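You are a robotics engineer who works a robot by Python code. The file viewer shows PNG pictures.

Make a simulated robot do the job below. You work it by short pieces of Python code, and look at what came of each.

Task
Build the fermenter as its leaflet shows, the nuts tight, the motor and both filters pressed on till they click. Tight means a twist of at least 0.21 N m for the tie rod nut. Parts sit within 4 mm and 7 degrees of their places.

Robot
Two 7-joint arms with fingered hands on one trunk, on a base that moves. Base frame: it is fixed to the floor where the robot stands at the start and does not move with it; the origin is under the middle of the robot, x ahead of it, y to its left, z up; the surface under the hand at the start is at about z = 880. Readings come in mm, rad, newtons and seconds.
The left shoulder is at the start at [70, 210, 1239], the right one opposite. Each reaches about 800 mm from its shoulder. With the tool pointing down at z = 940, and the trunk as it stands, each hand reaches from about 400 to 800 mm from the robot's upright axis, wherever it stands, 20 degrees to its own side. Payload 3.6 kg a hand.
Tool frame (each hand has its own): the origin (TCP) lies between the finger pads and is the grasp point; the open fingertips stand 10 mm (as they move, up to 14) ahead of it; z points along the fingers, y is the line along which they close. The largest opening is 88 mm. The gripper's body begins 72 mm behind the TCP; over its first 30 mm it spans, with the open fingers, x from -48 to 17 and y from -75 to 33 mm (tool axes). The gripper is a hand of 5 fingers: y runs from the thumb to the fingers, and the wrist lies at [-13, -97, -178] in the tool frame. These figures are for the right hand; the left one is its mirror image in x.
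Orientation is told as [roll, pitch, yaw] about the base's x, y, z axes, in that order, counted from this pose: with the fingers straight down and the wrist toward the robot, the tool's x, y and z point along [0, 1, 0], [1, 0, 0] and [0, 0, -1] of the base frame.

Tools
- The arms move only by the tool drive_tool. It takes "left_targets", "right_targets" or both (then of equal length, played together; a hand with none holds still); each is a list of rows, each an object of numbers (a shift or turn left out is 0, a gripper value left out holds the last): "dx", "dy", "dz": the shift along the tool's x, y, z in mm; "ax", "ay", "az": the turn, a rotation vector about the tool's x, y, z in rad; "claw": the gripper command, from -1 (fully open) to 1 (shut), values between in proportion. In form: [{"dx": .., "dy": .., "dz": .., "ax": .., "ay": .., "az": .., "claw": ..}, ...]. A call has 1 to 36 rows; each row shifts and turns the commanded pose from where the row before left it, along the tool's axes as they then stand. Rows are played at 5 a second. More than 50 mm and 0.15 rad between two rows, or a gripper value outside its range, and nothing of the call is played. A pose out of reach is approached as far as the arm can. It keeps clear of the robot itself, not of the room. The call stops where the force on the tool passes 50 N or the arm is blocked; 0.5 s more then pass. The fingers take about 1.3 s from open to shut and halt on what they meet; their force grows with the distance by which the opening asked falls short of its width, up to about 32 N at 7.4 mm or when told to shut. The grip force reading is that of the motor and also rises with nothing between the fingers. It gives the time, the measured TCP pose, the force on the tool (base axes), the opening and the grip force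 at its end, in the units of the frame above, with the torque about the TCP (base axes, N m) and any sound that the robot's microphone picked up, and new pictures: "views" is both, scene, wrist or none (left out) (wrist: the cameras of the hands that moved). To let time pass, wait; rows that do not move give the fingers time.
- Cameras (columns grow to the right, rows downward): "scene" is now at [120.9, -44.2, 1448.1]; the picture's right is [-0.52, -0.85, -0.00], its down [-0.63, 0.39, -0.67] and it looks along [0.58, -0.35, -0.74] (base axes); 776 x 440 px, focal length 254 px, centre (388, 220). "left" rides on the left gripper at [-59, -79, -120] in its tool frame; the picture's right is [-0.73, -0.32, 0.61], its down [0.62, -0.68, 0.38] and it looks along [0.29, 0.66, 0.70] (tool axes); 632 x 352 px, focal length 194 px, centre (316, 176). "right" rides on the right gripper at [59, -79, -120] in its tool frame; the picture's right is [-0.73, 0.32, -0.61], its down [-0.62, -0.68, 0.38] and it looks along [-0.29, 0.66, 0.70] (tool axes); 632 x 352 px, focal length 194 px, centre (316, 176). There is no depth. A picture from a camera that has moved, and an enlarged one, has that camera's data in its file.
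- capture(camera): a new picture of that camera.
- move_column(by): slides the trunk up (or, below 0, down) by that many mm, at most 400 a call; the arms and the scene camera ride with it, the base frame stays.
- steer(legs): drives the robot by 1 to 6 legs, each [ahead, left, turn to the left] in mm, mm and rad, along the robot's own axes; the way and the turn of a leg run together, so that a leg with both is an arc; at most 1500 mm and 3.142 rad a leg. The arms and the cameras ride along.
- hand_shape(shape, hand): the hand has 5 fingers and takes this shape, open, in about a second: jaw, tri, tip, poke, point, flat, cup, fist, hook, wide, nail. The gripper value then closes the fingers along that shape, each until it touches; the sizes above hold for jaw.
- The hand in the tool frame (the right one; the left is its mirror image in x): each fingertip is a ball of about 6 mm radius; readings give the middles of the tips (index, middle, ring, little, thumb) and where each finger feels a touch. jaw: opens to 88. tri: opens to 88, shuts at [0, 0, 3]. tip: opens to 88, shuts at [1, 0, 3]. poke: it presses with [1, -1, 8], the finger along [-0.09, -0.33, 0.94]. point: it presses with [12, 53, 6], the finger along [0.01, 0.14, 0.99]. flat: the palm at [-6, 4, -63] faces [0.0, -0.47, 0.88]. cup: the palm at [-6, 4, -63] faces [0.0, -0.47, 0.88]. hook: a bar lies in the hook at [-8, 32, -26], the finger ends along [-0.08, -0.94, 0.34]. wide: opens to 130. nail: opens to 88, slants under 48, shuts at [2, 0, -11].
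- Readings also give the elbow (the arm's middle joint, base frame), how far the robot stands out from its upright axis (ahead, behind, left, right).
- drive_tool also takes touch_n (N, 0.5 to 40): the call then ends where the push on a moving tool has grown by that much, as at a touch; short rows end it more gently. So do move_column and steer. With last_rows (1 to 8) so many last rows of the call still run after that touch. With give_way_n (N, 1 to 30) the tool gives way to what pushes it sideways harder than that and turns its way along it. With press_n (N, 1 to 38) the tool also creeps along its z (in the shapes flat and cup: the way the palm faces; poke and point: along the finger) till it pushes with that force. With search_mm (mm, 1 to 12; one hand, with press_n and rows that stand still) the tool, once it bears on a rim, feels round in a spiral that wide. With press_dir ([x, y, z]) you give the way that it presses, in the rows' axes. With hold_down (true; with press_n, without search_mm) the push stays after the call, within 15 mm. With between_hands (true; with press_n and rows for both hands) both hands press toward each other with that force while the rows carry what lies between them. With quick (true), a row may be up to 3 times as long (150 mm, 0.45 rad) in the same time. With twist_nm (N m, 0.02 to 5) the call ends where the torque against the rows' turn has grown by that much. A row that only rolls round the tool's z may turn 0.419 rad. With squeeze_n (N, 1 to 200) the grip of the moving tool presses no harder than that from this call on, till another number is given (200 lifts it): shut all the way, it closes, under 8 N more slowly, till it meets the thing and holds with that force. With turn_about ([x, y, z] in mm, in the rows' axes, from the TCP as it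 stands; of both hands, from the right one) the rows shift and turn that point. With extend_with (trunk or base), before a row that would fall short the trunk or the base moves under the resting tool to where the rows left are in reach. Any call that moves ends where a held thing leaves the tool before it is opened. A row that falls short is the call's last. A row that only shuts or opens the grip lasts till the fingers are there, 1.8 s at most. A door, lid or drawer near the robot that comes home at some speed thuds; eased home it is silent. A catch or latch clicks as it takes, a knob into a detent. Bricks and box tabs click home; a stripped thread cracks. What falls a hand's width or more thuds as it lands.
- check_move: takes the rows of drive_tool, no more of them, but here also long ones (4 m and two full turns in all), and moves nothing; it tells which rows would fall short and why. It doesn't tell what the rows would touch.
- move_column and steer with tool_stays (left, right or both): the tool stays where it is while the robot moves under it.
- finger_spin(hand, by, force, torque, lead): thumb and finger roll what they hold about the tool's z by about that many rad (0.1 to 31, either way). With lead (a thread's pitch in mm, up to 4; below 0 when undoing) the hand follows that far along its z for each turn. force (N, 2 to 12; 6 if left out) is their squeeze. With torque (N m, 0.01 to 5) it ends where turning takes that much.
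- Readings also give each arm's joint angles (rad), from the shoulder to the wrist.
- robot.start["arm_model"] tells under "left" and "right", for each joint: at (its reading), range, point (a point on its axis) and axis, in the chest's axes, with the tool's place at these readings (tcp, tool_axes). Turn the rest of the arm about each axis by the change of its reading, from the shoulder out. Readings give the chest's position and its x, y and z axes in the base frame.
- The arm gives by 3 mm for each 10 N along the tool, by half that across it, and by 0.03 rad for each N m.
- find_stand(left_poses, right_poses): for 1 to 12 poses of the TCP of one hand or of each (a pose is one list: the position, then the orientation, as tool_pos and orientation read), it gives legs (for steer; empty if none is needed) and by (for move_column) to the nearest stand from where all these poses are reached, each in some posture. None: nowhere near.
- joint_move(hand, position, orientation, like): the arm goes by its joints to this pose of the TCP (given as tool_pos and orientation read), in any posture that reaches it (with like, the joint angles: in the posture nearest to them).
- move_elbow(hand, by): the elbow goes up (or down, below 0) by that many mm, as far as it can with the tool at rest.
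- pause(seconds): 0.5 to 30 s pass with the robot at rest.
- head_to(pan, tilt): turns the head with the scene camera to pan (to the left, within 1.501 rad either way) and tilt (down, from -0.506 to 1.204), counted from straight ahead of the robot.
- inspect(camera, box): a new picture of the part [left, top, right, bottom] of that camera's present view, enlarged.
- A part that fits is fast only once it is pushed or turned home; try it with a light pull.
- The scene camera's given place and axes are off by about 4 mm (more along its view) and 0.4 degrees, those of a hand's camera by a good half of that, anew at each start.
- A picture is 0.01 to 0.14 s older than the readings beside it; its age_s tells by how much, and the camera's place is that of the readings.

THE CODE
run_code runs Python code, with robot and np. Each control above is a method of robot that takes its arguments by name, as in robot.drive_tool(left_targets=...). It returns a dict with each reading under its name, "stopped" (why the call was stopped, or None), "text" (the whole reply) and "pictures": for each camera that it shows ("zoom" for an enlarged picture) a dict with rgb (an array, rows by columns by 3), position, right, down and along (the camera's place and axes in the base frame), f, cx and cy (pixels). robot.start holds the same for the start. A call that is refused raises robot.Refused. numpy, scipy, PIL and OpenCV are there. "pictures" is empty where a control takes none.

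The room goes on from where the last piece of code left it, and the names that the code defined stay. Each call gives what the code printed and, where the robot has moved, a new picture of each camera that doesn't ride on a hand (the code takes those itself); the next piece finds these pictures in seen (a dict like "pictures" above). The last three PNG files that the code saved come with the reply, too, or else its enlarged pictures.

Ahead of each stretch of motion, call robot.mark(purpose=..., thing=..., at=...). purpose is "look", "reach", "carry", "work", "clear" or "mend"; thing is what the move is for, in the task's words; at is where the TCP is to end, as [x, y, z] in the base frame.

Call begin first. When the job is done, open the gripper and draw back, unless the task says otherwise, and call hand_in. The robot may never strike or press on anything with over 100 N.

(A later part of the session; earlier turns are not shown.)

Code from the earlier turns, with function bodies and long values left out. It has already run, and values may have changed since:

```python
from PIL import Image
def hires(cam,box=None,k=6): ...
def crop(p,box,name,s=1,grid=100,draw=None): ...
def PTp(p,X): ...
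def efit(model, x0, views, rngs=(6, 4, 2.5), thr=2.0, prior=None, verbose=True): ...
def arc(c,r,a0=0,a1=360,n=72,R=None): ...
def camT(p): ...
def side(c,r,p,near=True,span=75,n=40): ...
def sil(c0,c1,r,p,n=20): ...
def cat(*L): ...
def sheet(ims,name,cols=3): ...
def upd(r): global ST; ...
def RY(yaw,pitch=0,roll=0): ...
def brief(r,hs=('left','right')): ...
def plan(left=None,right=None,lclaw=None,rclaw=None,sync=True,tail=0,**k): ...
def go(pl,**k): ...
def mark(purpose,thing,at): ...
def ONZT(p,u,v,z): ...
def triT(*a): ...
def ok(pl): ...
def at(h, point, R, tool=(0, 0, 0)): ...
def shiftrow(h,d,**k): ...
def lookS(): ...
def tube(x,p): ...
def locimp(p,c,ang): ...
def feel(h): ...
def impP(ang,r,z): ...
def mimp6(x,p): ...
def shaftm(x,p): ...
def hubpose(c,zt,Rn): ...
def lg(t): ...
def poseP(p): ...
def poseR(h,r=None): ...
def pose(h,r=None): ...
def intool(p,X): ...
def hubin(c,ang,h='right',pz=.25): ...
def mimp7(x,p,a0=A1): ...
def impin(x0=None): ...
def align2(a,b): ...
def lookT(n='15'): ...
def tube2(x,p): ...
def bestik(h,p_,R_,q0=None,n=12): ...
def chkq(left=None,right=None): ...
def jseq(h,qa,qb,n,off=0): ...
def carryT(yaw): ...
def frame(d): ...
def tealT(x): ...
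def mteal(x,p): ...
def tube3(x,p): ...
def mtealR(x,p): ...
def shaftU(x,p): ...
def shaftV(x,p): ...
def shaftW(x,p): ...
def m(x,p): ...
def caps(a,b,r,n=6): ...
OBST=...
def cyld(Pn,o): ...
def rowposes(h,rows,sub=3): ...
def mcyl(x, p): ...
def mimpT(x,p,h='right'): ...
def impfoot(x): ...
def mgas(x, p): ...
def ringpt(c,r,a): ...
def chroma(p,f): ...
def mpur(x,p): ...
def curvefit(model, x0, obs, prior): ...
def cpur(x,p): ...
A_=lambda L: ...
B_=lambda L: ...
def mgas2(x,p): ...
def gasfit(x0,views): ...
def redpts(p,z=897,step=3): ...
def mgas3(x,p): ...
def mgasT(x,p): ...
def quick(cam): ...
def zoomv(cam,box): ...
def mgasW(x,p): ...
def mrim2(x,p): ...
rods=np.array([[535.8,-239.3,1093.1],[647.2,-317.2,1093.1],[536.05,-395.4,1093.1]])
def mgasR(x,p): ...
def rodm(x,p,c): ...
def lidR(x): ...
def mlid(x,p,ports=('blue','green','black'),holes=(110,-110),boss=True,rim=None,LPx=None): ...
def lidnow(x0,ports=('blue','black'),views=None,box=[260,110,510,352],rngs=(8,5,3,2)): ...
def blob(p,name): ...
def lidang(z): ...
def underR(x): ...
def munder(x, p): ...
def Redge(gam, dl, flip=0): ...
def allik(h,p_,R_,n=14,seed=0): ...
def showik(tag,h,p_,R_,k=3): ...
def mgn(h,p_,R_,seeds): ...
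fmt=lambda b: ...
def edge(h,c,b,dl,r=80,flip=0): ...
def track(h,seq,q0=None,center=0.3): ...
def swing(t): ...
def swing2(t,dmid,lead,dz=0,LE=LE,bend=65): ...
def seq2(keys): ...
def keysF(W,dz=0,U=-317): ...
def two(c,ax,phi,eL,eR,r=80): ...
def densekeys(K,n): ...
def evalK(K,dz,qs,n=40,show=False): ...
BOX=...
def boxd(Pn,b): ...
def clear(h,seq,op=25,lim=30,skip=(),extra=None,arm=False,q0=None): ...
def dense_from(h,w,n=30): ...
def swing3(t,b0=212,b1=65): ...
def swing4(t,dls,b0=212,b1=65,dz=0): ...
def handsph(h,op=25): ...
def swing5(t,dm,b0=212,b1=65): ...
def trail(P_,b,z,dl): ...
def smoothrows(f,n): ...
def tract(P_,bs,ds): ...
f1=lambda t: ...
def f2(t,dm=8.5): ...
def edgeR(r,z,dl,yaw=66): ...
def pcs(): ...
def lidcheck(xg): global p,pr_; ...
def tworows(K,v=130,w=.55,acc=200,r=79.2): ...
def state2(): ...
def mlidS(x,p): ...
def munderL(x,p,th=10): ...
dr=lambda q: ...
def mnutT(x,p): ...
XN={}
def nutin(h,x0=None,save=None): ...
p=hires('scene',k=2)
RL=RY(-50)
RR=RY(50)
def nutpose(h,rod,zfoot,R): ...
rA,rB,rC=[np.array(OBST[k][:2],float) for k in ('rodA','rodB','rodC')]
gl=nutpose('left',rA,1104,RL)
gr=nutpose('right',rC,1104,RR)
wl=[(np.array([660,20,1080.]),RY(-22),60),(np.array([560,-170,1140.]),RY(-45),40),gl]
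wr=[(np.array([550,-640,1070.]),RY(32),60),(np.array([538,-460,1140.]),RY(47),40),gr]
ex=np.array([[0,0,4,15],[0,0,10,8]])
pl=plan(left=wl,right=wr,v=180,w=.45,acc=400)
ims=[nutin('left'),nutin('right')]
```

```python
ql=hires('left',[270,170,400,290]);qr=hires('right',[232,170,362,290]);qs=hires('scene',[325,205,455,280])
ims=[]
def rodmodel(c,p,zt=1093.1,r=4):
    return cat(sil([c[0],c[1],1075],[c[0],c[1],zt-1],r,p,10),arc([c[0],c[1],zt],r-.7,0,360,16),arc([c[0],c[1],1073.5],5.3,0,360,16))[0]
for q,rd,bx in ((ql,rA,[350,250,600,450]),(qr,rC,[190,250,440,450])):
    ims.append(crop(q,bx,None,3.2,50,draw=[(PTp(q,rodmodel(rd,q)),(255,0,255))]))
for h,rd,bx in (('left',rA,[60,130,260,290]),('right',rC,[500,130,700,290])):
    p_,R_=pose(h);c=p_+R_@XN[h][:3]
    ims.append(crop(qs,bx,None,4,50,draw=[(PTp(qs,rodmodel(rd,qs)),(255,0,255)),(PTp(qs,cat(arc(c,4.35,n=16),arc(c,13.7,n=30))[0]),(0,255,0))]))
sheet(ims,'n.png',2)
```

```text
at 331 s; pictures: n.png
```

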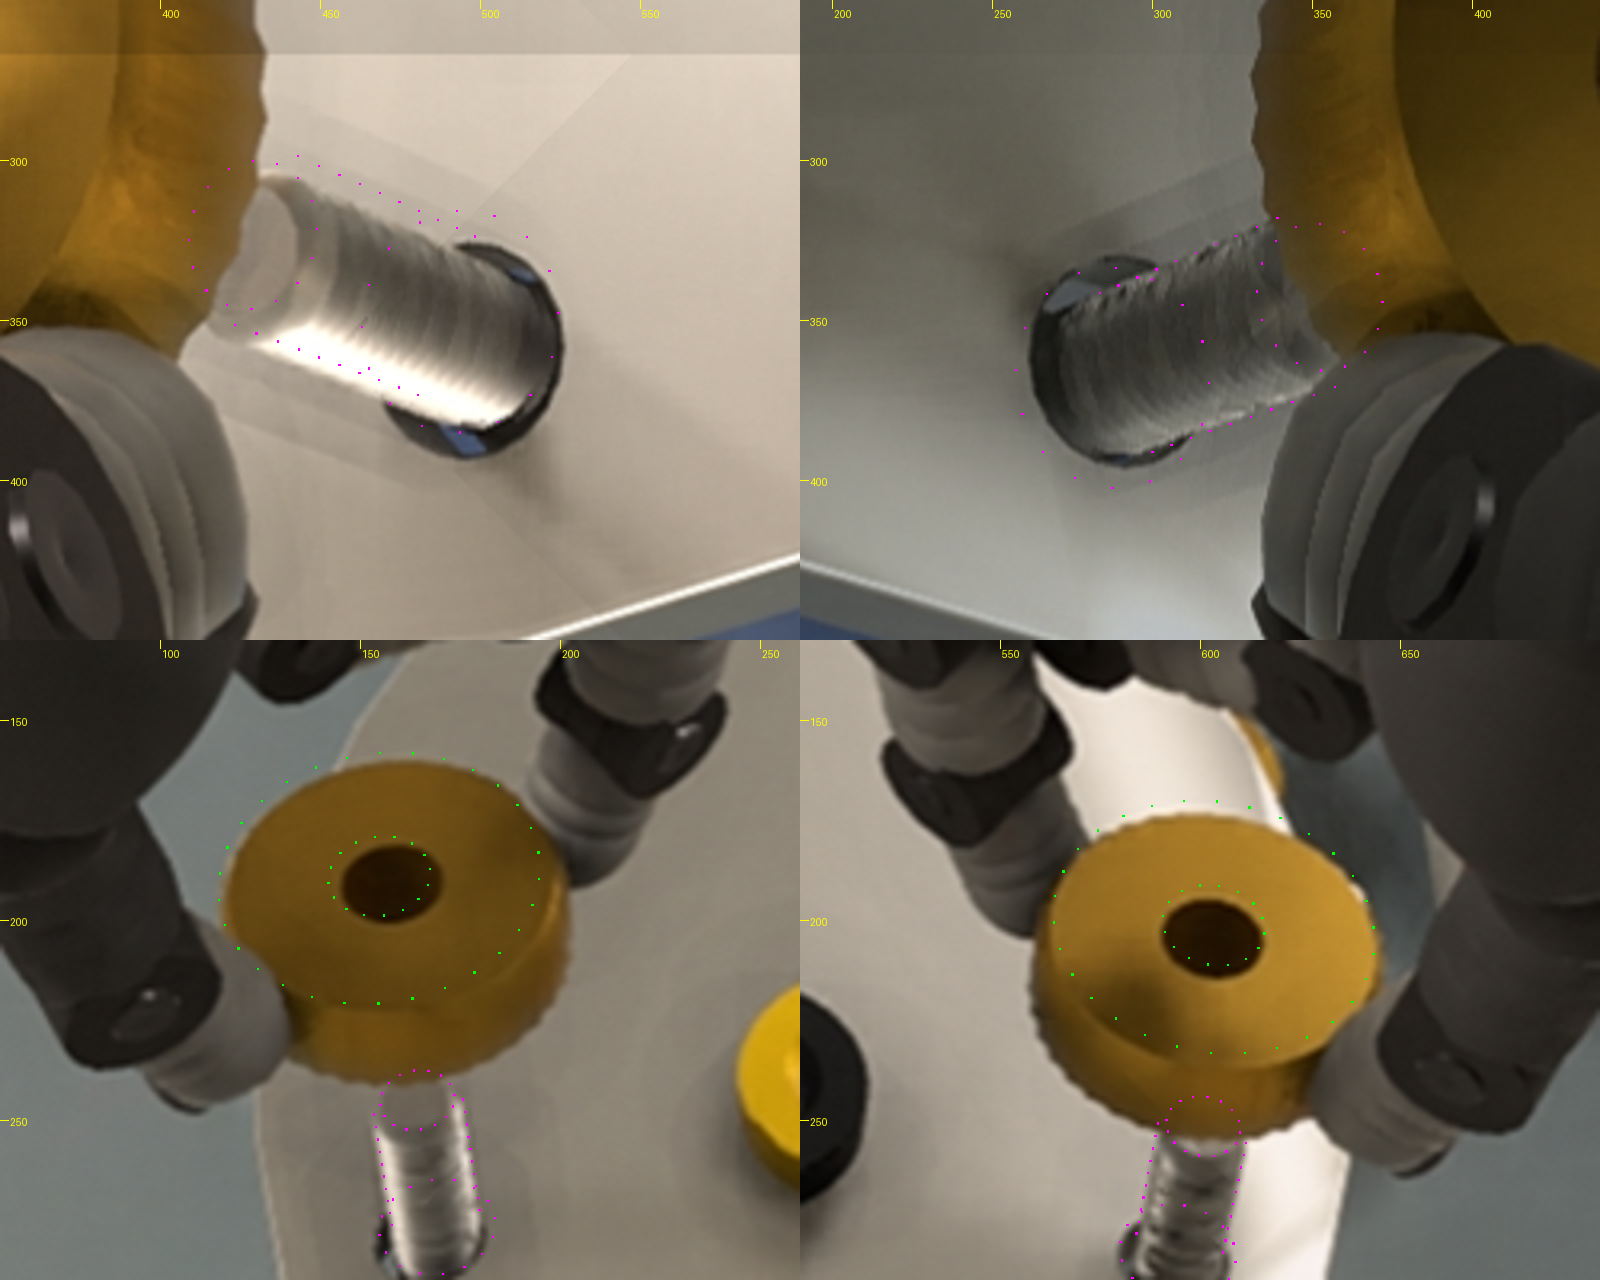

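```python
def mrodv(x,p):
    c=x[:2];return cat(sil([c[0],c[1],1077],[c[0],c[1],1088],x[2],p,14))
def mhole(x,p): return side(np.array([x[0],x[1],1073.5]),x[2],p,True,100,24)
res={}
for h,q,rd in (('left',ql,rA),('right',qr,rC)):
    print(h)
    a=efit(mrodv,[*rd,4],[q],rngs=(10,6,3),prior=[3,3,.3],thr=1)
    b=efit(mhole,[*a[:2],5.],[q],rngs=(8,5,3),prior=[3,3,.3],thr=1)
    p_,R_=pose(h);c=p_+R_@XN[h][:3];print(' nut (hand cam)',c)
    n=efit(lambda x,p:cat(arc([x[0],x[1],c[2]],x[2],n=20)),[c[0],c[1],4.2],[qs],rngs=(6,4,2),prior=[3,3,.3],thr=1)
    s=efit(mrodv,[*rd,4],[qs],rngs=(4,3,2),prior=[3,3,.3],thr=1)
print('rod top L hand',ONZT(ql,429,329,1093.1),'scene',ONZT(qs,164,244.5,1093.1))
print(camT(ql),camT(qr),camT(qs))
```

```text
left
  n 28 inl 1.00 med 0.29 [ 536.42 -238.54    3.77]
  n 22 inl 0.73 med 0.39 [ 534.57 -238.75    4.24]
 nut (hand cam) [ 537.1  -238.75 1123.71]
  n 20 inl 1.00 med 0.07 [ 536.26 -239.94    4.21]
  n 28 inl 1.00 med 0.02 [ 535.76 -239.15    4.01]
right
  n 28 inl 0.96 med 0.24 [ 536.26 -395.24    3.94]
  n 24 inl 0.96 med 0.20 [ 536.63 -394.76    5.04]
 nut (hand cam) [ 535.89 -392.76 1122.53]
  n 20 inl 1.00 med 0.03 [ 534.37 -392.53    4.24]
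  n 28 inl 1.00 med 0.01 [ 536.08 -395.45    3.97]
rod top L hand [ 535.61 -238.51 1093.1 ] scene [ 536.04 -239.12 1093.1 ]
[ 443.8  -219.3  1239.26] [ 441.47 -413.21 1241.73] [ 213.13 -314.86 1536.85]
at 331 s; pictures: none, as the robot has not moved
```

```python
ims=[];X={}
for cam,h,rd in (('left','right',rC),('right','left',rA)):
    q=quick(cam);p_,R_=pose(h);c=p_+R_@XN[h][:3]
    u,v=PTp(q,np.array([[rd[0],rd[1],1100.]]))[0];print(u,v)
    q=hires(cam,[u-50,v-35,u+50,v+35]);X[h]=q
    ims.append(crop(q,[0,0,q['rgb'].shape[1],q['rgb'].shape[0]],None,1.5,50,draw=[(PTp(q,rodmodel(rd,q)),(255,0,255)),(PTp(q,cat(arc(c,4.35,n=16),arc(c,13.7,n=30),arc(c-[0,0,17],8,n=20))[0]),(0,255,0))]))
sheet(ims,'n.png',2)
```

```text
363.6601721433651 79.65403626142198
268.90761204082185 83.80555185758212
at 331 s; pictures: n.png
```

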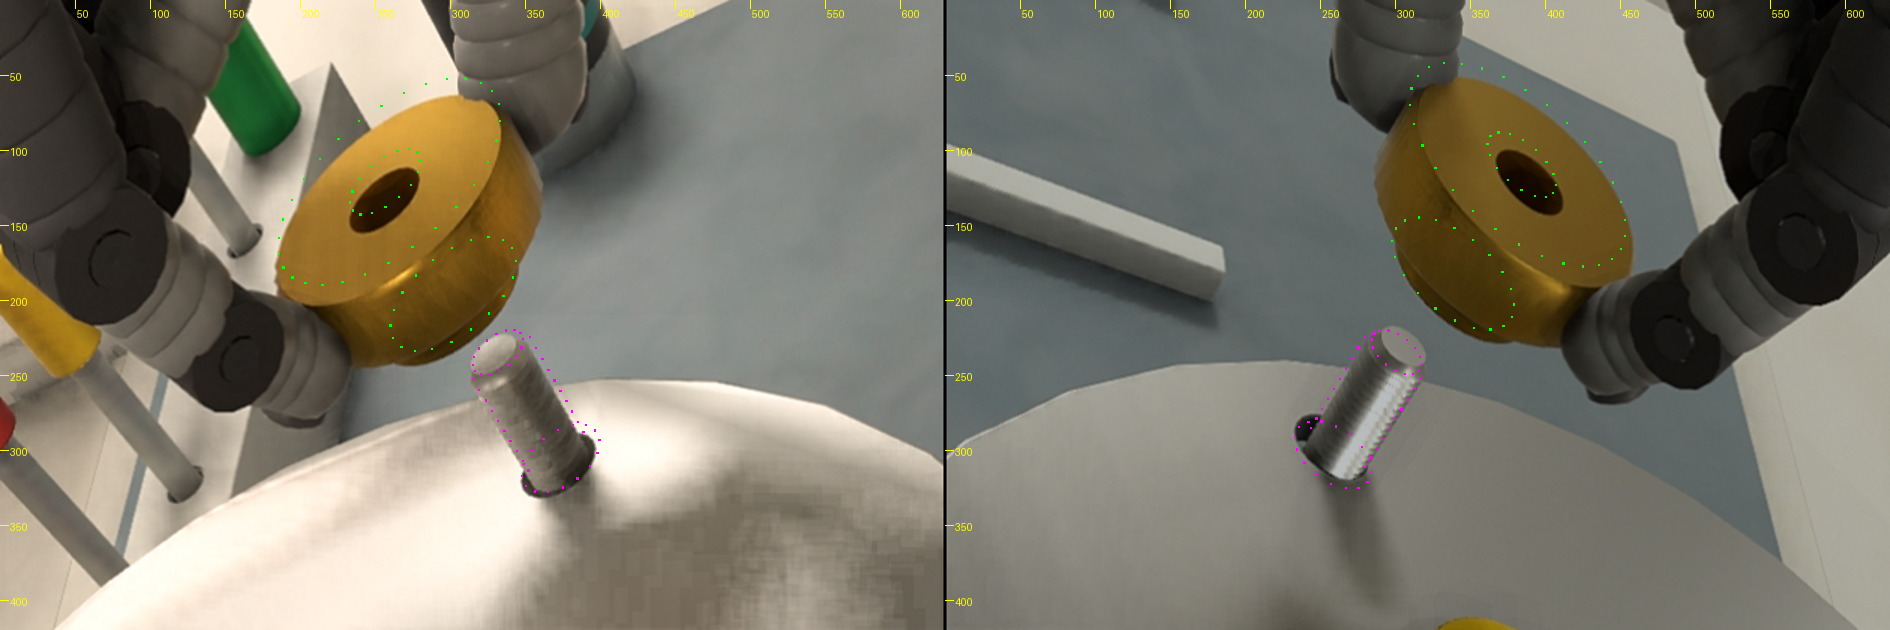

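```python
def cen(q,c0,z,r):
    a=efit(lambda x,p:cat(arc([x[0],x[1],z],x[2],n=24)),[c0[0],c0[1],r],[q],rngs=(6,4,2),prior=[3,3,.4],thr=1,verbose=False)
    return PTp(q,np.array([[a[0],a[1],z]]))[0]
for h,qh,uv,ur,rd in (('left',ql,(389,121.5),(305,230.5),rA),('right',qr,(255.5,133.5),(329.5,235),rC)):
    p_,R_=pose(h);c=p_+R_@XN[h][:3];qo=X[h]
    u1=PTp(qh,c[None])[0];u2=cen(qo,ONZT(qo,*uv,c[2]-2)[:2],c[2]-2,4.3);u3=cen(qs,c[:2]-[1,0],c[2],4.25)
    print(h,'nut all',triT((qh,*u1),(qo,*u2),(qs,*u3)),'own+other',triT((qh,*u1),(qo,*u2))[0],'scene+other',triT((qs,*u3),(qo,*u2))[0])
    us=PTp(qs,np.array([[*rd,1093.1]]))[0]
    print('   rod scene+other',triT((qs,*us),(qo,*ur)),'other on z',ONZT(qo,*ur,1093.1))
    if h=='left': print('   rod own+other',triT((qh,429,329),(qo,*ur)))
```

```text
left nut all (array([ 538.35, -239.26, 1122.02]), array([0.25, 0.52, 0.67])) own+other [ 538.64 -239.04 1122.14] scene+other [ 538.02 -239.63 1122.34]
   rod scene+other (array([ 535.55, -239.41, 1094.18]), array([0.44, 0.44])) other on z [ 536.77 -237.79 1093.1 ]
   rod own+other (array([ 535.97, -238.5 , 1093.45]), array([0.49, 0.49]))
right nut all (array([ 536.82, -392.7 , 1120.53]), array([0.56, 0.21, 0.76])) own+other [ 537.06 -392.48 1120.79] scene+other [ 536.89 -393.05 1120.02]
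   rod scene+other (array([ 536.3 , -395.43, 1093.12]), array([0.22, 0.22])) other on z [ 536.57 -395.64 1093.1 ]
at 331 s; pictures: none, as the robot has not moved
```

```python
pl_,Rl_=pose('left');pr_,Rr_=pose('right')
NT={'left':Rl_.T@(np.array([538.3,-239.3,1122.0])-pl_),'right':Rr_.T@(np.array([536.9,-392.7,1120.5])-pr_)};print(NT)
gl=(pl_+[-2.4,.3,-11],Rl_);gr=(pr_+[-.6,-2.7,-9.5],Rr_)
mark('carry','tie rod nuts',gl[0])
r=go(plan(left=[gl],right=[gr],v=40,acc=100))
def cross(h,rd,z=1093.1,ex=None):
    cam='left' if h=='right' else 'right';q=quick(cam);p_,R_=pose(h);c=p_+R_@NT[h]
    u,v=PTp(q,np.array([[rd[0],rd[1],z+3]]))[0]
    q=hires(cam,[u-50,v-33,u+50,v+33]);X[h]=q
    return crop(q,[0,0,q['rgb'].shape[1],q['rgb'].shape[0]],None,1.5,50,draw=[(PTp(q,rodmodel(rd,q)),(255,0,255)),(PTp(q,cat(arc(c,4.35,n=16),arc(c,13.7,n=30))[0]),(0,255,0))])
for h in ('left','right'):
    p_,R_=pose(h);print(h,p_+R_@NT[h])
sheet([cross('right',rC),cross('left',rA)],'n.png',2)
```

```text
{'left': array([ 1.11,  0.02, -0.01]), 'right': array([-1.24,  0.57, -0.28])}
t 332.4 stopped: None
  left [ 535.38 -238.96 1110.95] [ -0.43   0.01 -49.72] F [ 0.49 -0.27  0.  ] M [-0.   -0.02 -0.01] w 24.4 gf 7.3 q [ 1.29  0.87 -1.37  2.17  1.14 -1.06  0.46]
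  right [ 534.02 -396.02 1109.92] [ 0.1   0.05 50.02] F [ 0.04  0.22 -0.8 ] M [ 0.02 -0.01 -0.01] w 23.5 gf 7.0 q [ 1.11  0.87 -1.17  2.19  1.11 -1.17  0.4 ]
  > left_touch: [[0.3, 14.5, 2.4], -, -, -, [1.0, -14.2, 2.5]]
  > right_touch: [[0.1, 14.8, 3.5], -, -, -, [1.2, -13.7, 2.3]]
  > left joints allow a turn about the tool's z of: [2.094, -2.793]
  > right joints allow a turn about the tool's z of: [2.793, -2.094]
left [ 536.24 -238.26 1110.96]
right [ 535.33 -396.38 1110.19]
at 332 s; pictures: scene, n.png
```

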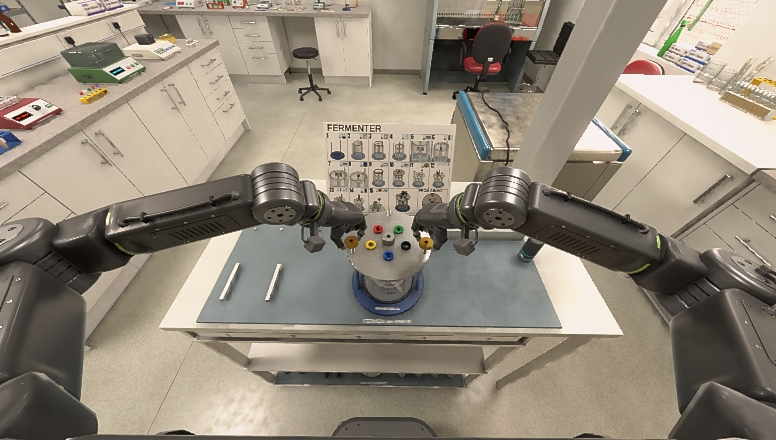

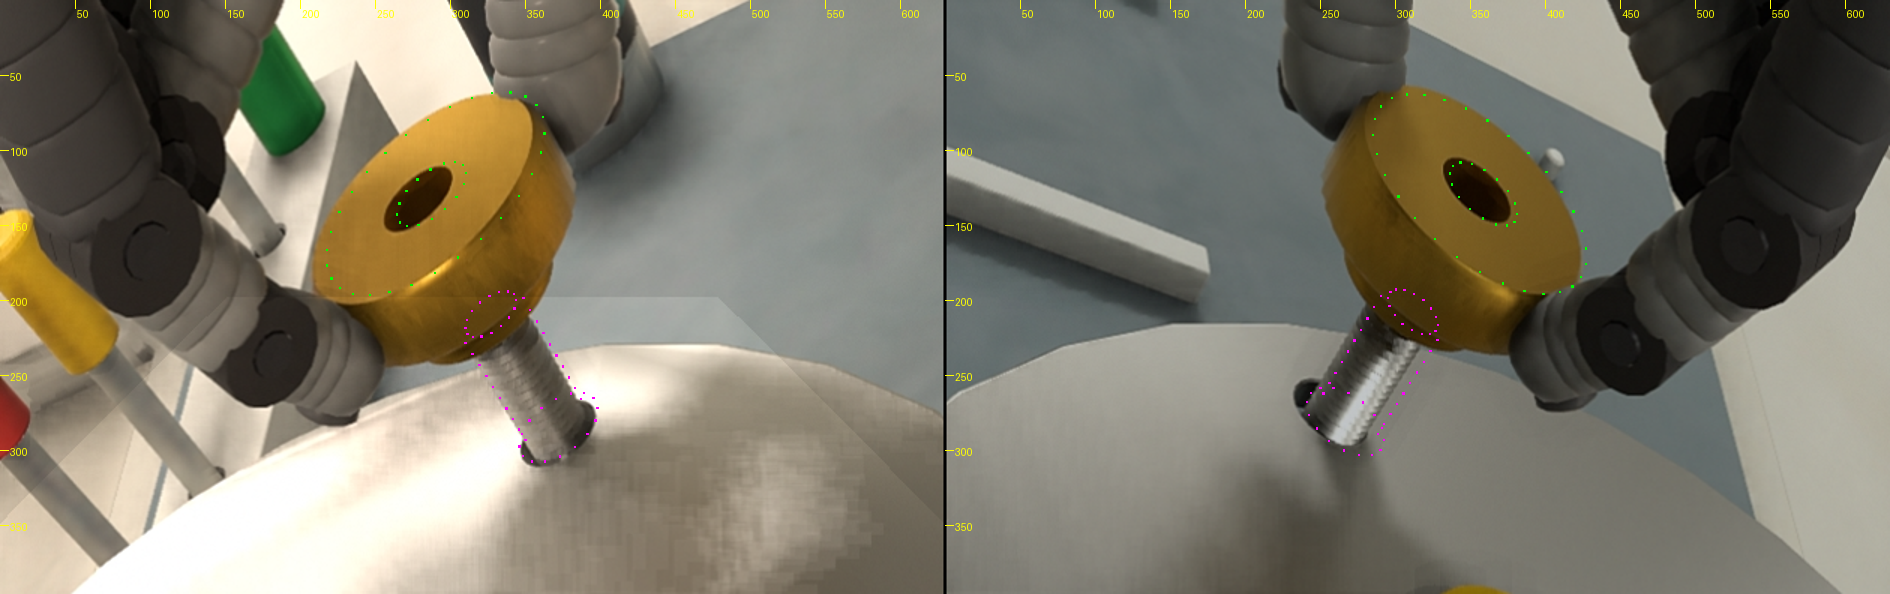

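```python
def rel(h,rd,views,zr=(1076,1086)):
    p_,R_=pose(h);c=p_+R_@NT[h];A=[];b=[]
    for q in views:
        best=None
        for dx in (-1.5,0,1.5):
          for dy in (-1.5,0,1.5):
            a=efit(lambda x,p:cat(arc([x[0],x[1],c[2]],x[2],n=24)),[c[0]+dx,c[1]+dy,4.3],[q],rngs=(5,3,2),prior=[3,3,.1],thr=1,verbose=False)
            P=PTp(q,arc([a[0],a[1],c[2]],3.,n=24)[0]).astype(int);P2=PTp(q,arc([a[0],a[1],c[2]],5.5,n=24)[0]).astype(int)
            sc=q['rgb'][P2[:,1],P2[:,0]].astype(float).mean()-q['rgb'][P[:,1],P[:,0]].astype(float).mean()
            if best is None or sc>best[0]: best=(sc,a)
        a=best[1]
        s=efit(lambda x,p:cat(sil([x[0],x[1],zr[0]],[x[0],x[1],zr[1]],x[2],p,14)),[*rd,3.95],[q],rngs=(12,6,3),prior=[3,3,.1],thr=1,verbose=False)
        d=camT(q)[:2]-rd;d/=np.linalg.norm(d);n=np.array([-d[1],d[0]])
        A.append(n);b.append(n@(s[:2]-a[:2]));print(' ',q['cam'],'n',n,'off %.2f'%b[-1],'nut',a,'rod',s)
    x=np.linalg.lstsq(np.array(A),np.array(b),rcond=None)[0];print(h,'delta',x,np.array(A)@x-b);return x
ql=hires('left',[270,170,400,290]);qr=hires('right',[232,170,362,290]);qs=hires('scene',[325,205,455,280])
dl=rel('left',rA,[qs,X['left']],zr=(1076,1084));dr=rel('right',rC,[qs,X['right']],zr=(1076,1084))
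sheet([crop(ql,[100,80,680,600],None,1.4),crop(qr,[100,80,680,600],None,1.4),crop(qs,[60,130,260,290],None,4),crop(qs,[500,130,700,290],None,4)],'n.png',2)
```

```text
scene n [ 0.23 -0.97] off 0.62 nut [ 535.85 -238.47    4.26] rod [ 535.53 -239.18    3.97]
  right n [ 0.88 -0.47] off -0.46 nut [ 535.36 -238.07    4.32] rod [ 534.62 -238.48    3.59]
left delta [-0.99 -0.87] [ 0. -0.]
  scene n [-0.24 -0.97] off -0.40 nut [ 536.24 -395.98    4.24] rod [ 536.19 -395.56    3.93]
  left n [-0.88 -0.47] off 0.06 nut [ 537.14 -396.62    4.32] rod [ 536.56 -395.66    3.92]
right delta [-0.33  0.49] [-0.  0.]
at 332 s; pictures: n.png
```

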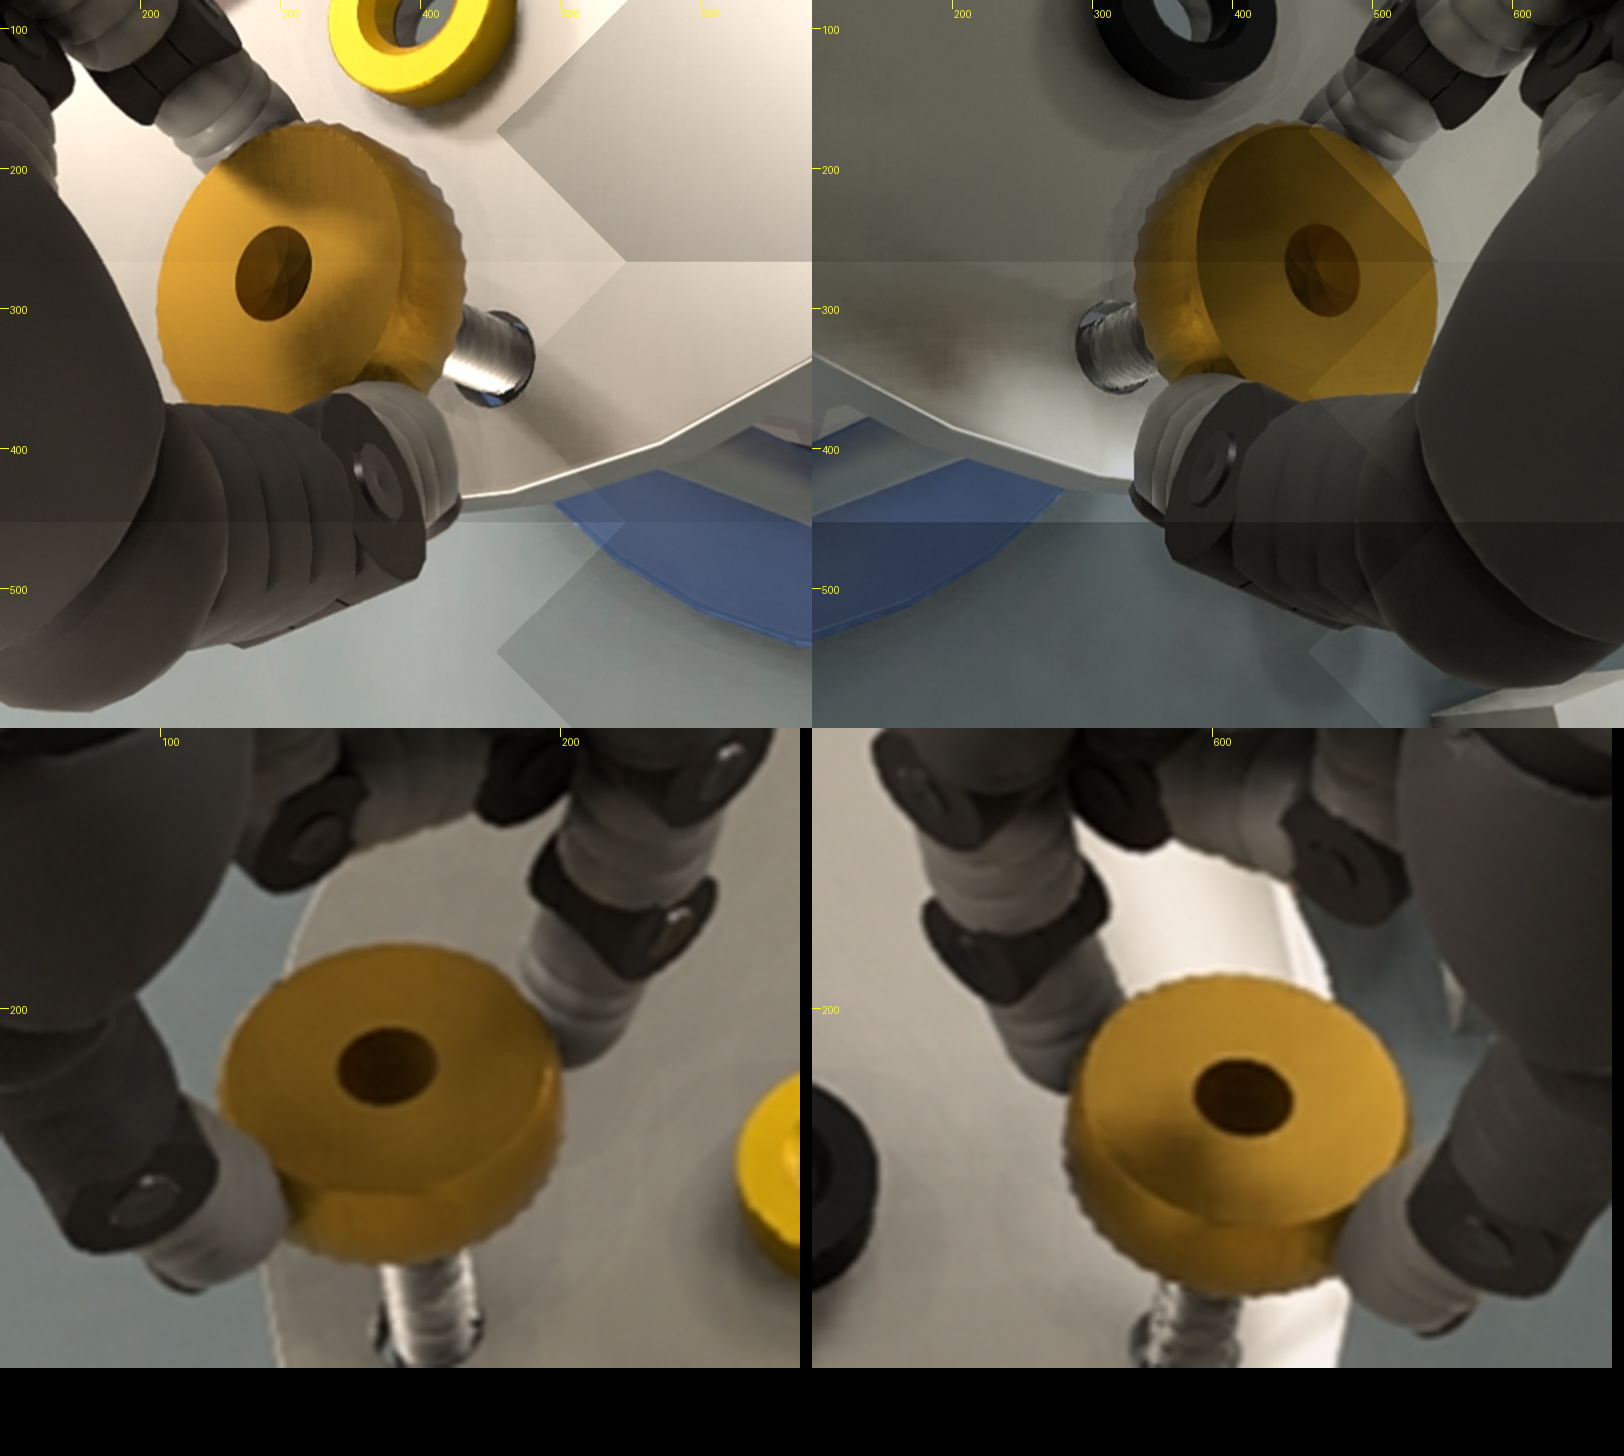

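```python
mark('carry','tie rod nut',pose('right')[0]-[0,0,3])
rows=[shiftrow('right',[-.2,.4,-.5])]+[shiftrow('right',[0,0,-1]) for _ in range(5)]
r=upd(robot.drive_tool(right_targets=rows,touch_n=1.5));brief(r,['right'])
mark('carry','tie rod nut',pose('left')[0]-[0,0,3])
rows=[shiftrow('left',[-.7,-.7,-.3])]+[shiftrow('left',[0,0,-1]) for _ in range(6)]
r=upd(robot.drive_tool(left_targets=rows,touch_n=1.5));brief(r,['left'])
sheet([cross('right',rC),cross('left',rA),nutin('left'),nutin('right')],'n.png',2)
```

```text
t 334.0 stopped: None
  right [ 534.62 -396.23 1103.94] [ 0.11  0.03 49.96] F [ 0.01 -0.41 -1.1 ] M [-0.02 -0.02 -0.03] w 22.9 gf 7.0 q [ 1.09  0.86 -1.17  2.18  1.09 -1.16  0.4 ]
  > left_touch: [[-1.2, 13.8, 3.3], -, -, -, [-0.1, -14.9, 1.9]]
  > right_touch: [[0.3, 15.7, 5.1], -, -, -, [-0.3, -14.0, 3.2]]
  > right joints allow a turn about the tool's z of: [2.793, -2.269]
t 336.2 stopped: None
  left [ 535.26 -239.52 1105.92] [ -0.34   0.03 -49.87] F [ 1.33 -1.39 -0.3 ] M [-0.02  0.   -0.03] w 25.2 gf 6.9 q [ 1.27  0.87 -1.38  2.17  1.13 -1.06  0.46]
  > left_touch: [[-0.6, 15.5, 2.8], -, -, -, [-0.3, -13.7, 2.0]]
  > right_touch: [[-0.3, 15.0, 3.6], -, -, -, [-0.2, -13.6, 2.4]]
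  > left joints allow a turn about the tool's z of: [2.094, -2.793]
  n 68 inl 0.99 med 0.23 [-0.49 -1.71 -1.96 -0.01  0.06]
left nut tilt [-0.71  3.49] [[-1.3, 18.0, 2.6], [-1.1, -18.4, 1.7]]
  n 68 inl 0.99 med 0.24 [-0.29 -0.21 -2.34 -0.    0.  ]
right nut tilt [-0.09  0.04] [[-0.6, 18.2, 3.9], [0.5, -18.3, 2.9]]
at 336 s; pictures: scene, n.png
```

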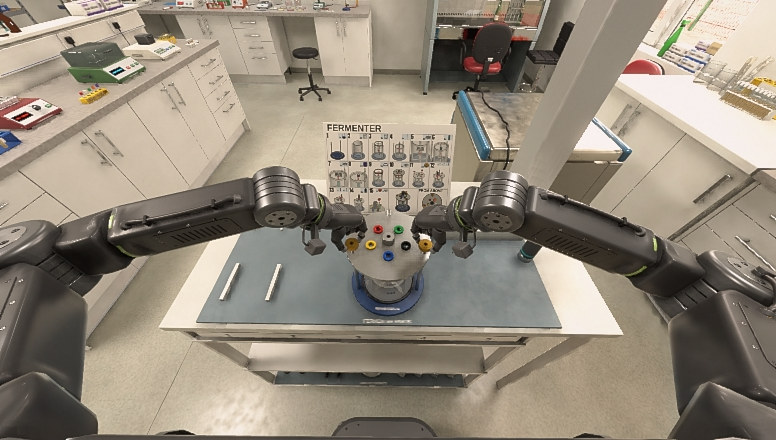

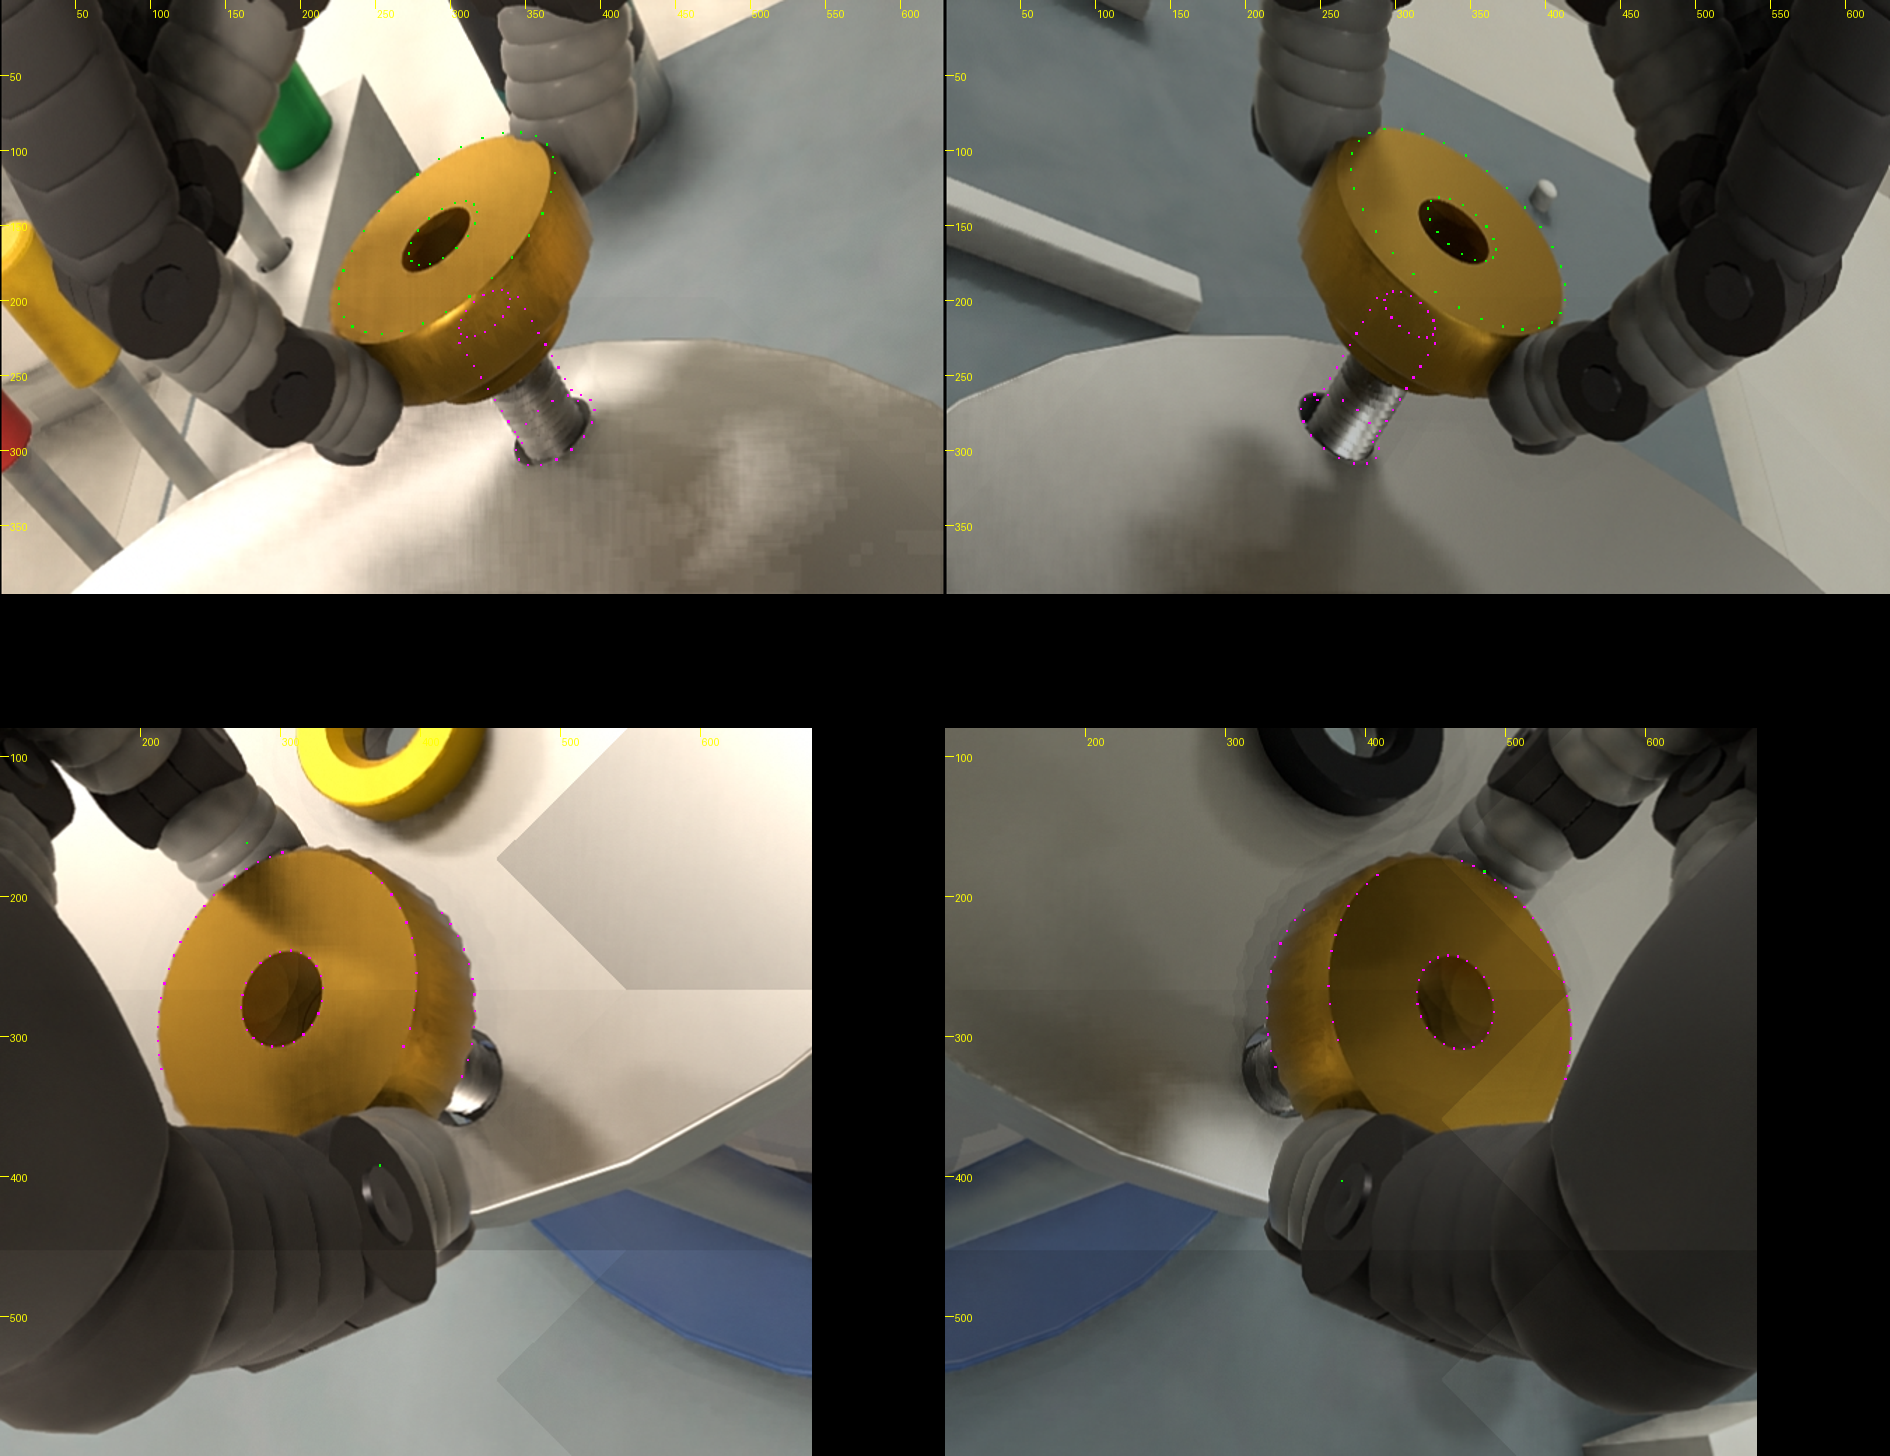

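```python
mark('carry','tie rod nut',pose('right')[0]-[0,0,2])
rows=[shiftrow('right',[0,0,-1]) for _ in range(5)]
r=upd(robot.drive_tool(right_targets=rows,touch_n=1.5));brief(r,['right'])
mark('carry','tie rod nut',pose('left')[0]-[0,0,3])
rows=[shiftrow('left',[.85,.2,-.3])]+[shiftrow('left',[0,0,-1]) for _ in range(5)]
r=upd(robot.drive_tool(left_targets=rows,touch_n=1.5));brief(r,['left'])
sheet([cross('right',rC),cross('left',rA),nutin('left'),nutin('right')],'n.png',2)
```

```text
t 337.6 stopped: None
  right [ 534.8  -396.61 1097.11] [ 0.16  0.02 49.95] F [ 0.19  0.06 -1.  ] M [ 0.02 -0.   -0.03] w 22.9 gf 6.6 q [ 1.08  0.87 -1.18  2.18  1.08 -1.15  0.39]
  > left_touch: [[-1.1, 15.8, 2.7], -, -, -, [-0.4, -14.7, 2.0]]
  > right_touch: [[0.0, 15.3, 3.7], -, -, -, [0.0, -13.8, 2.8]]
  > right joints allow a turn about the tool's z of: [2.793, -2.269]
t 339.2 stopped: None
  left [ 535.14 -238.63 1101.06] [ -0.38   0.03 -49.73] F [1.83 0.52 0.2 ] M [ 0.02 -0.01 -0.03] w 25.2 gf 7.6 q [ 1.26  0.87 -1.38  2.17  1.11 -1.05  0.46]
  > left_touch: [[0.1, 15.3, 3.3], -, -, -, [0.0, -15.0, 2.1]]
  > right_touch: [[0.0, 14.3, 3.5], -, -, -, [0.2, -14.0, 3.1]]
  > left joints allow a turn about the tool's z of: [2.269, -2.793]
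  n 68 inl 1.00 med 0.26 [-0.4  -1.68 -1.9  -0.01  0.07]
left nut tilt [-0.36  3.86] [[-1.3, 18.0, 2.6], [-0.8, -17.9, 3.0]]
  n 68 inl 0.99 med 0.25 [-0.23 -0.29 -2.46 -0.    0.  ]
right nut tilt [-0.09  0.13] [[-0.6, 18.2, 3.9], [0.5, -18.3, 2.9]]
at 339 s; pictures: scene, n.png
```

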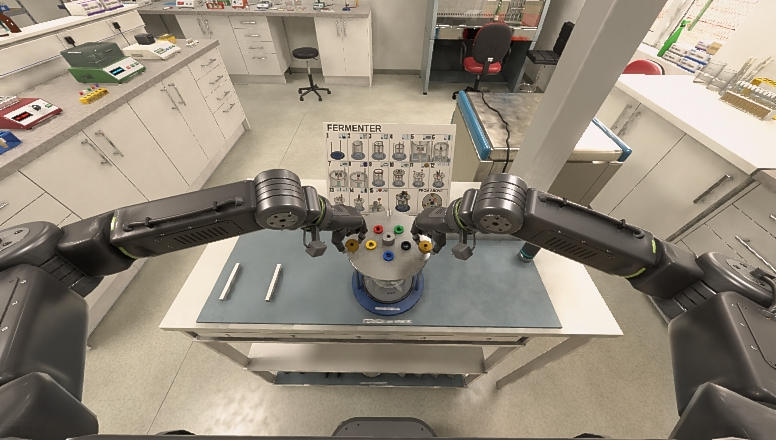

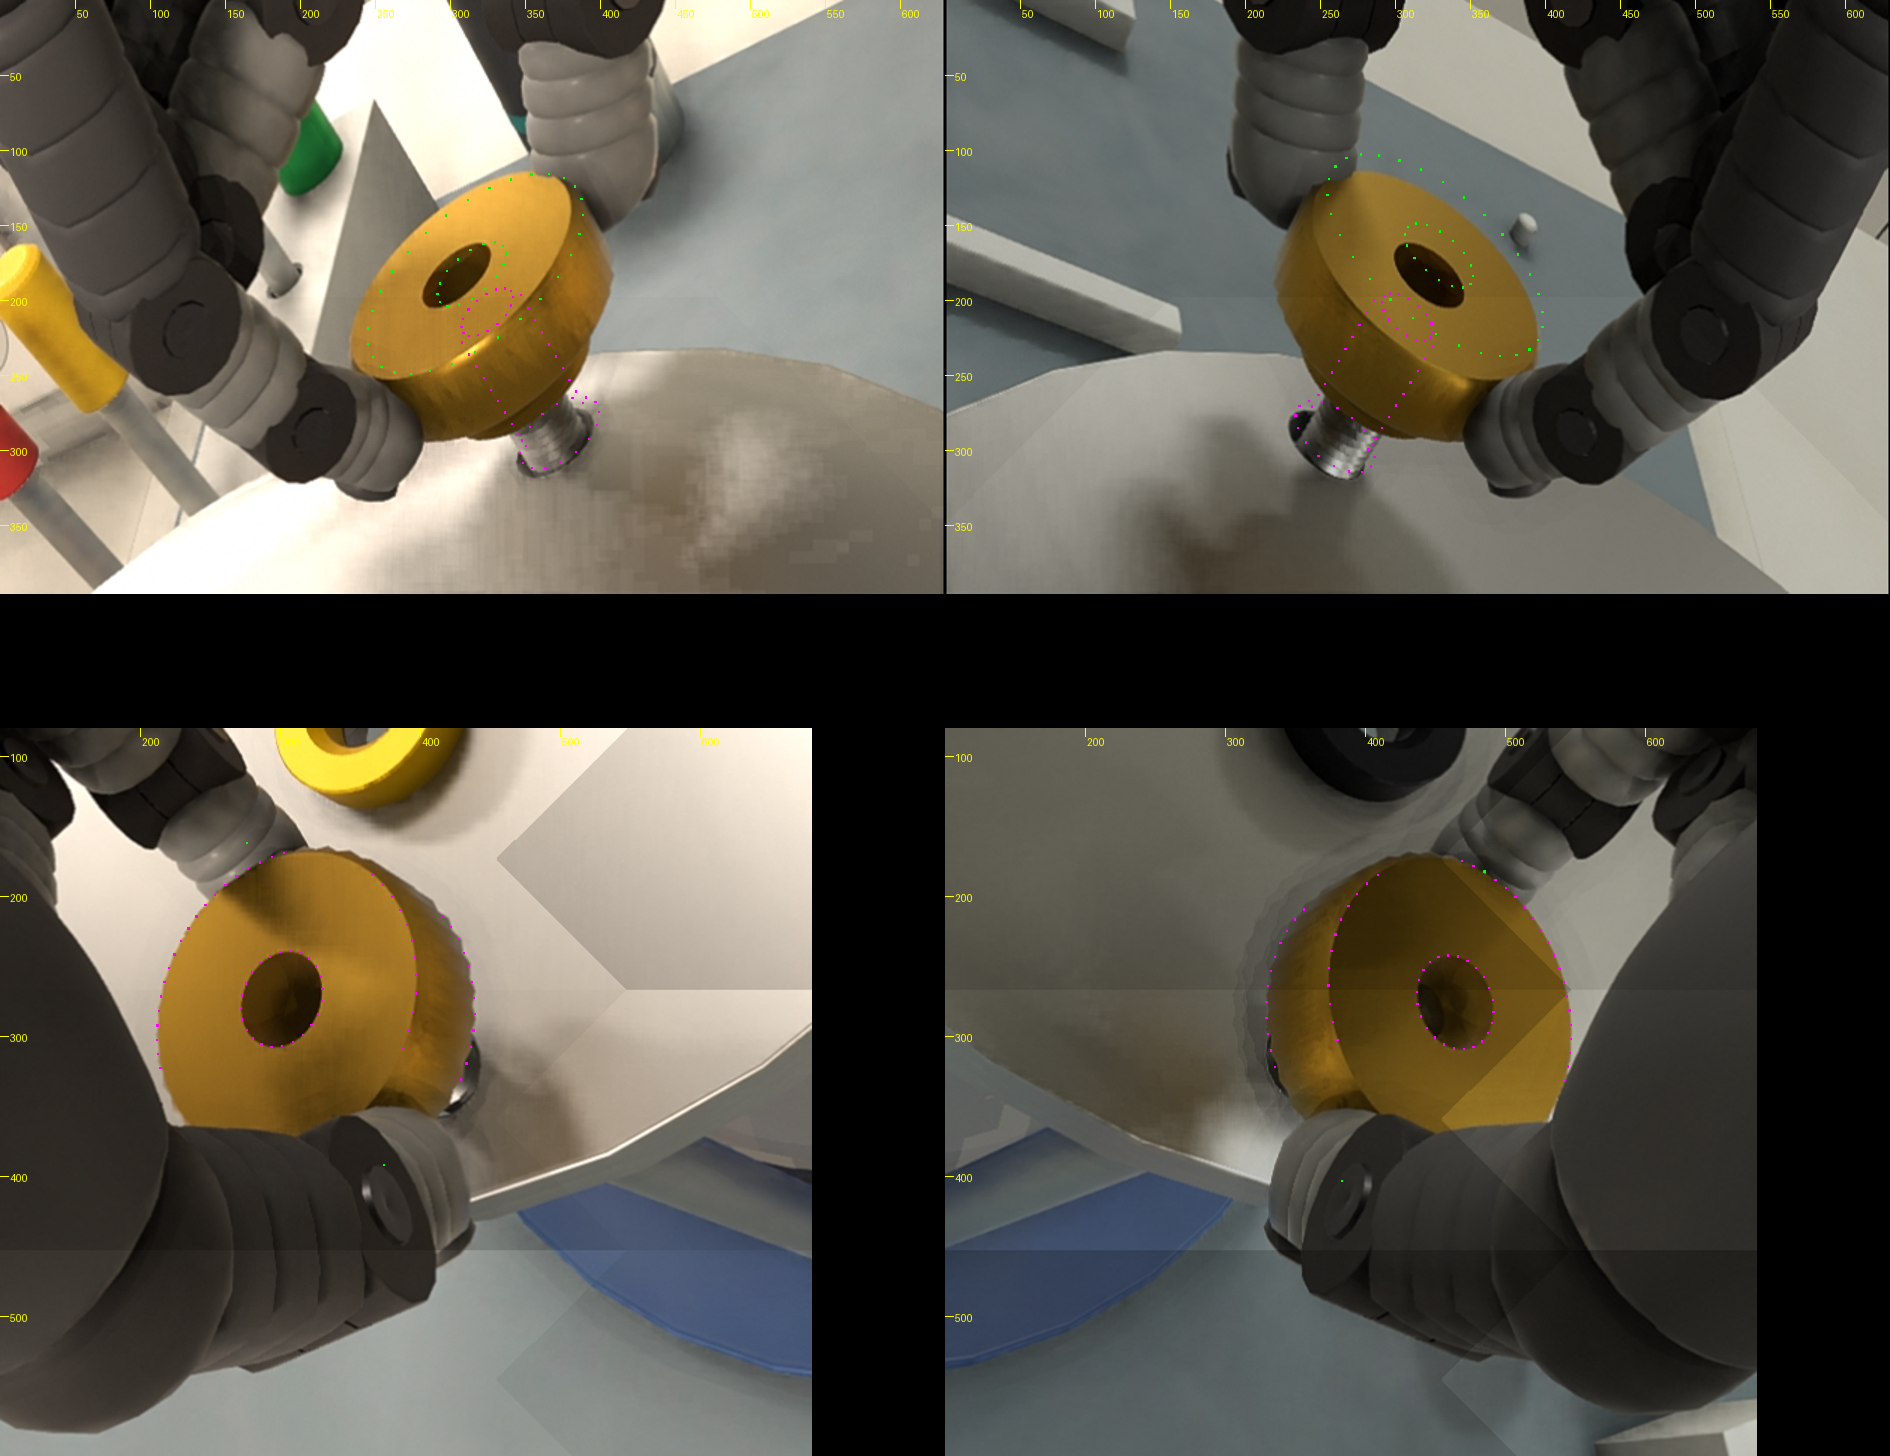

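```python
mark('carry','tie rod nut',pose('right')[0]-[0,0,5])
rows=[shiftrow('right',[0,0,-1.2]) for _ in range(8)]
r=upd(robot.drive_tool(right_targets=rows,touch_n=1.5));brief(r,['right'])
sheet([cross('right',rC),nutin('right')],'n.png',2)
```

```text
t 340.9 stopped: stopped in row 6 (right hand): the force on the tool changed by as much as was asked; the commanded pose now lies on the row's line, as far along as the tool got
  right [ 535.13 -394.74 1093.54] [ 0.09  0.05 50.04] F [ 0.03 -0.1  -0.4 ] M [0. 0. 0.] w 22.3 gf 6.9 q [ 1.07  0.87 -1.18  2.18  1.07 -1.14  0.39]
  > left_touch: [[-1.2, 15.5, 3.5], -, -, -, [-0.1, -14.3, 1.6]]
  > right_touch: [[0.6, 15.4, 4.0], -, -, -, [-0.1, -13.6, 3.1]]
  > right joints allow a turn about the tool's z of: [2.793, -2.269]
  > stopped in row 6 (right hand): the force on the tool changed by as much as was asked; the commanded pose now lies on the row's line, as far along as the tool got
  n 67 inl 0.94 med 0.25 [-0.28 -0.34 -2.33 -0.01 -0.02]
right nut tilt [-0.49 -0.89] [[-0.6, 18.2, 3.9], [0.5, -18.3, 2.9]]
at 341 s; pictures: scene, n.png
```

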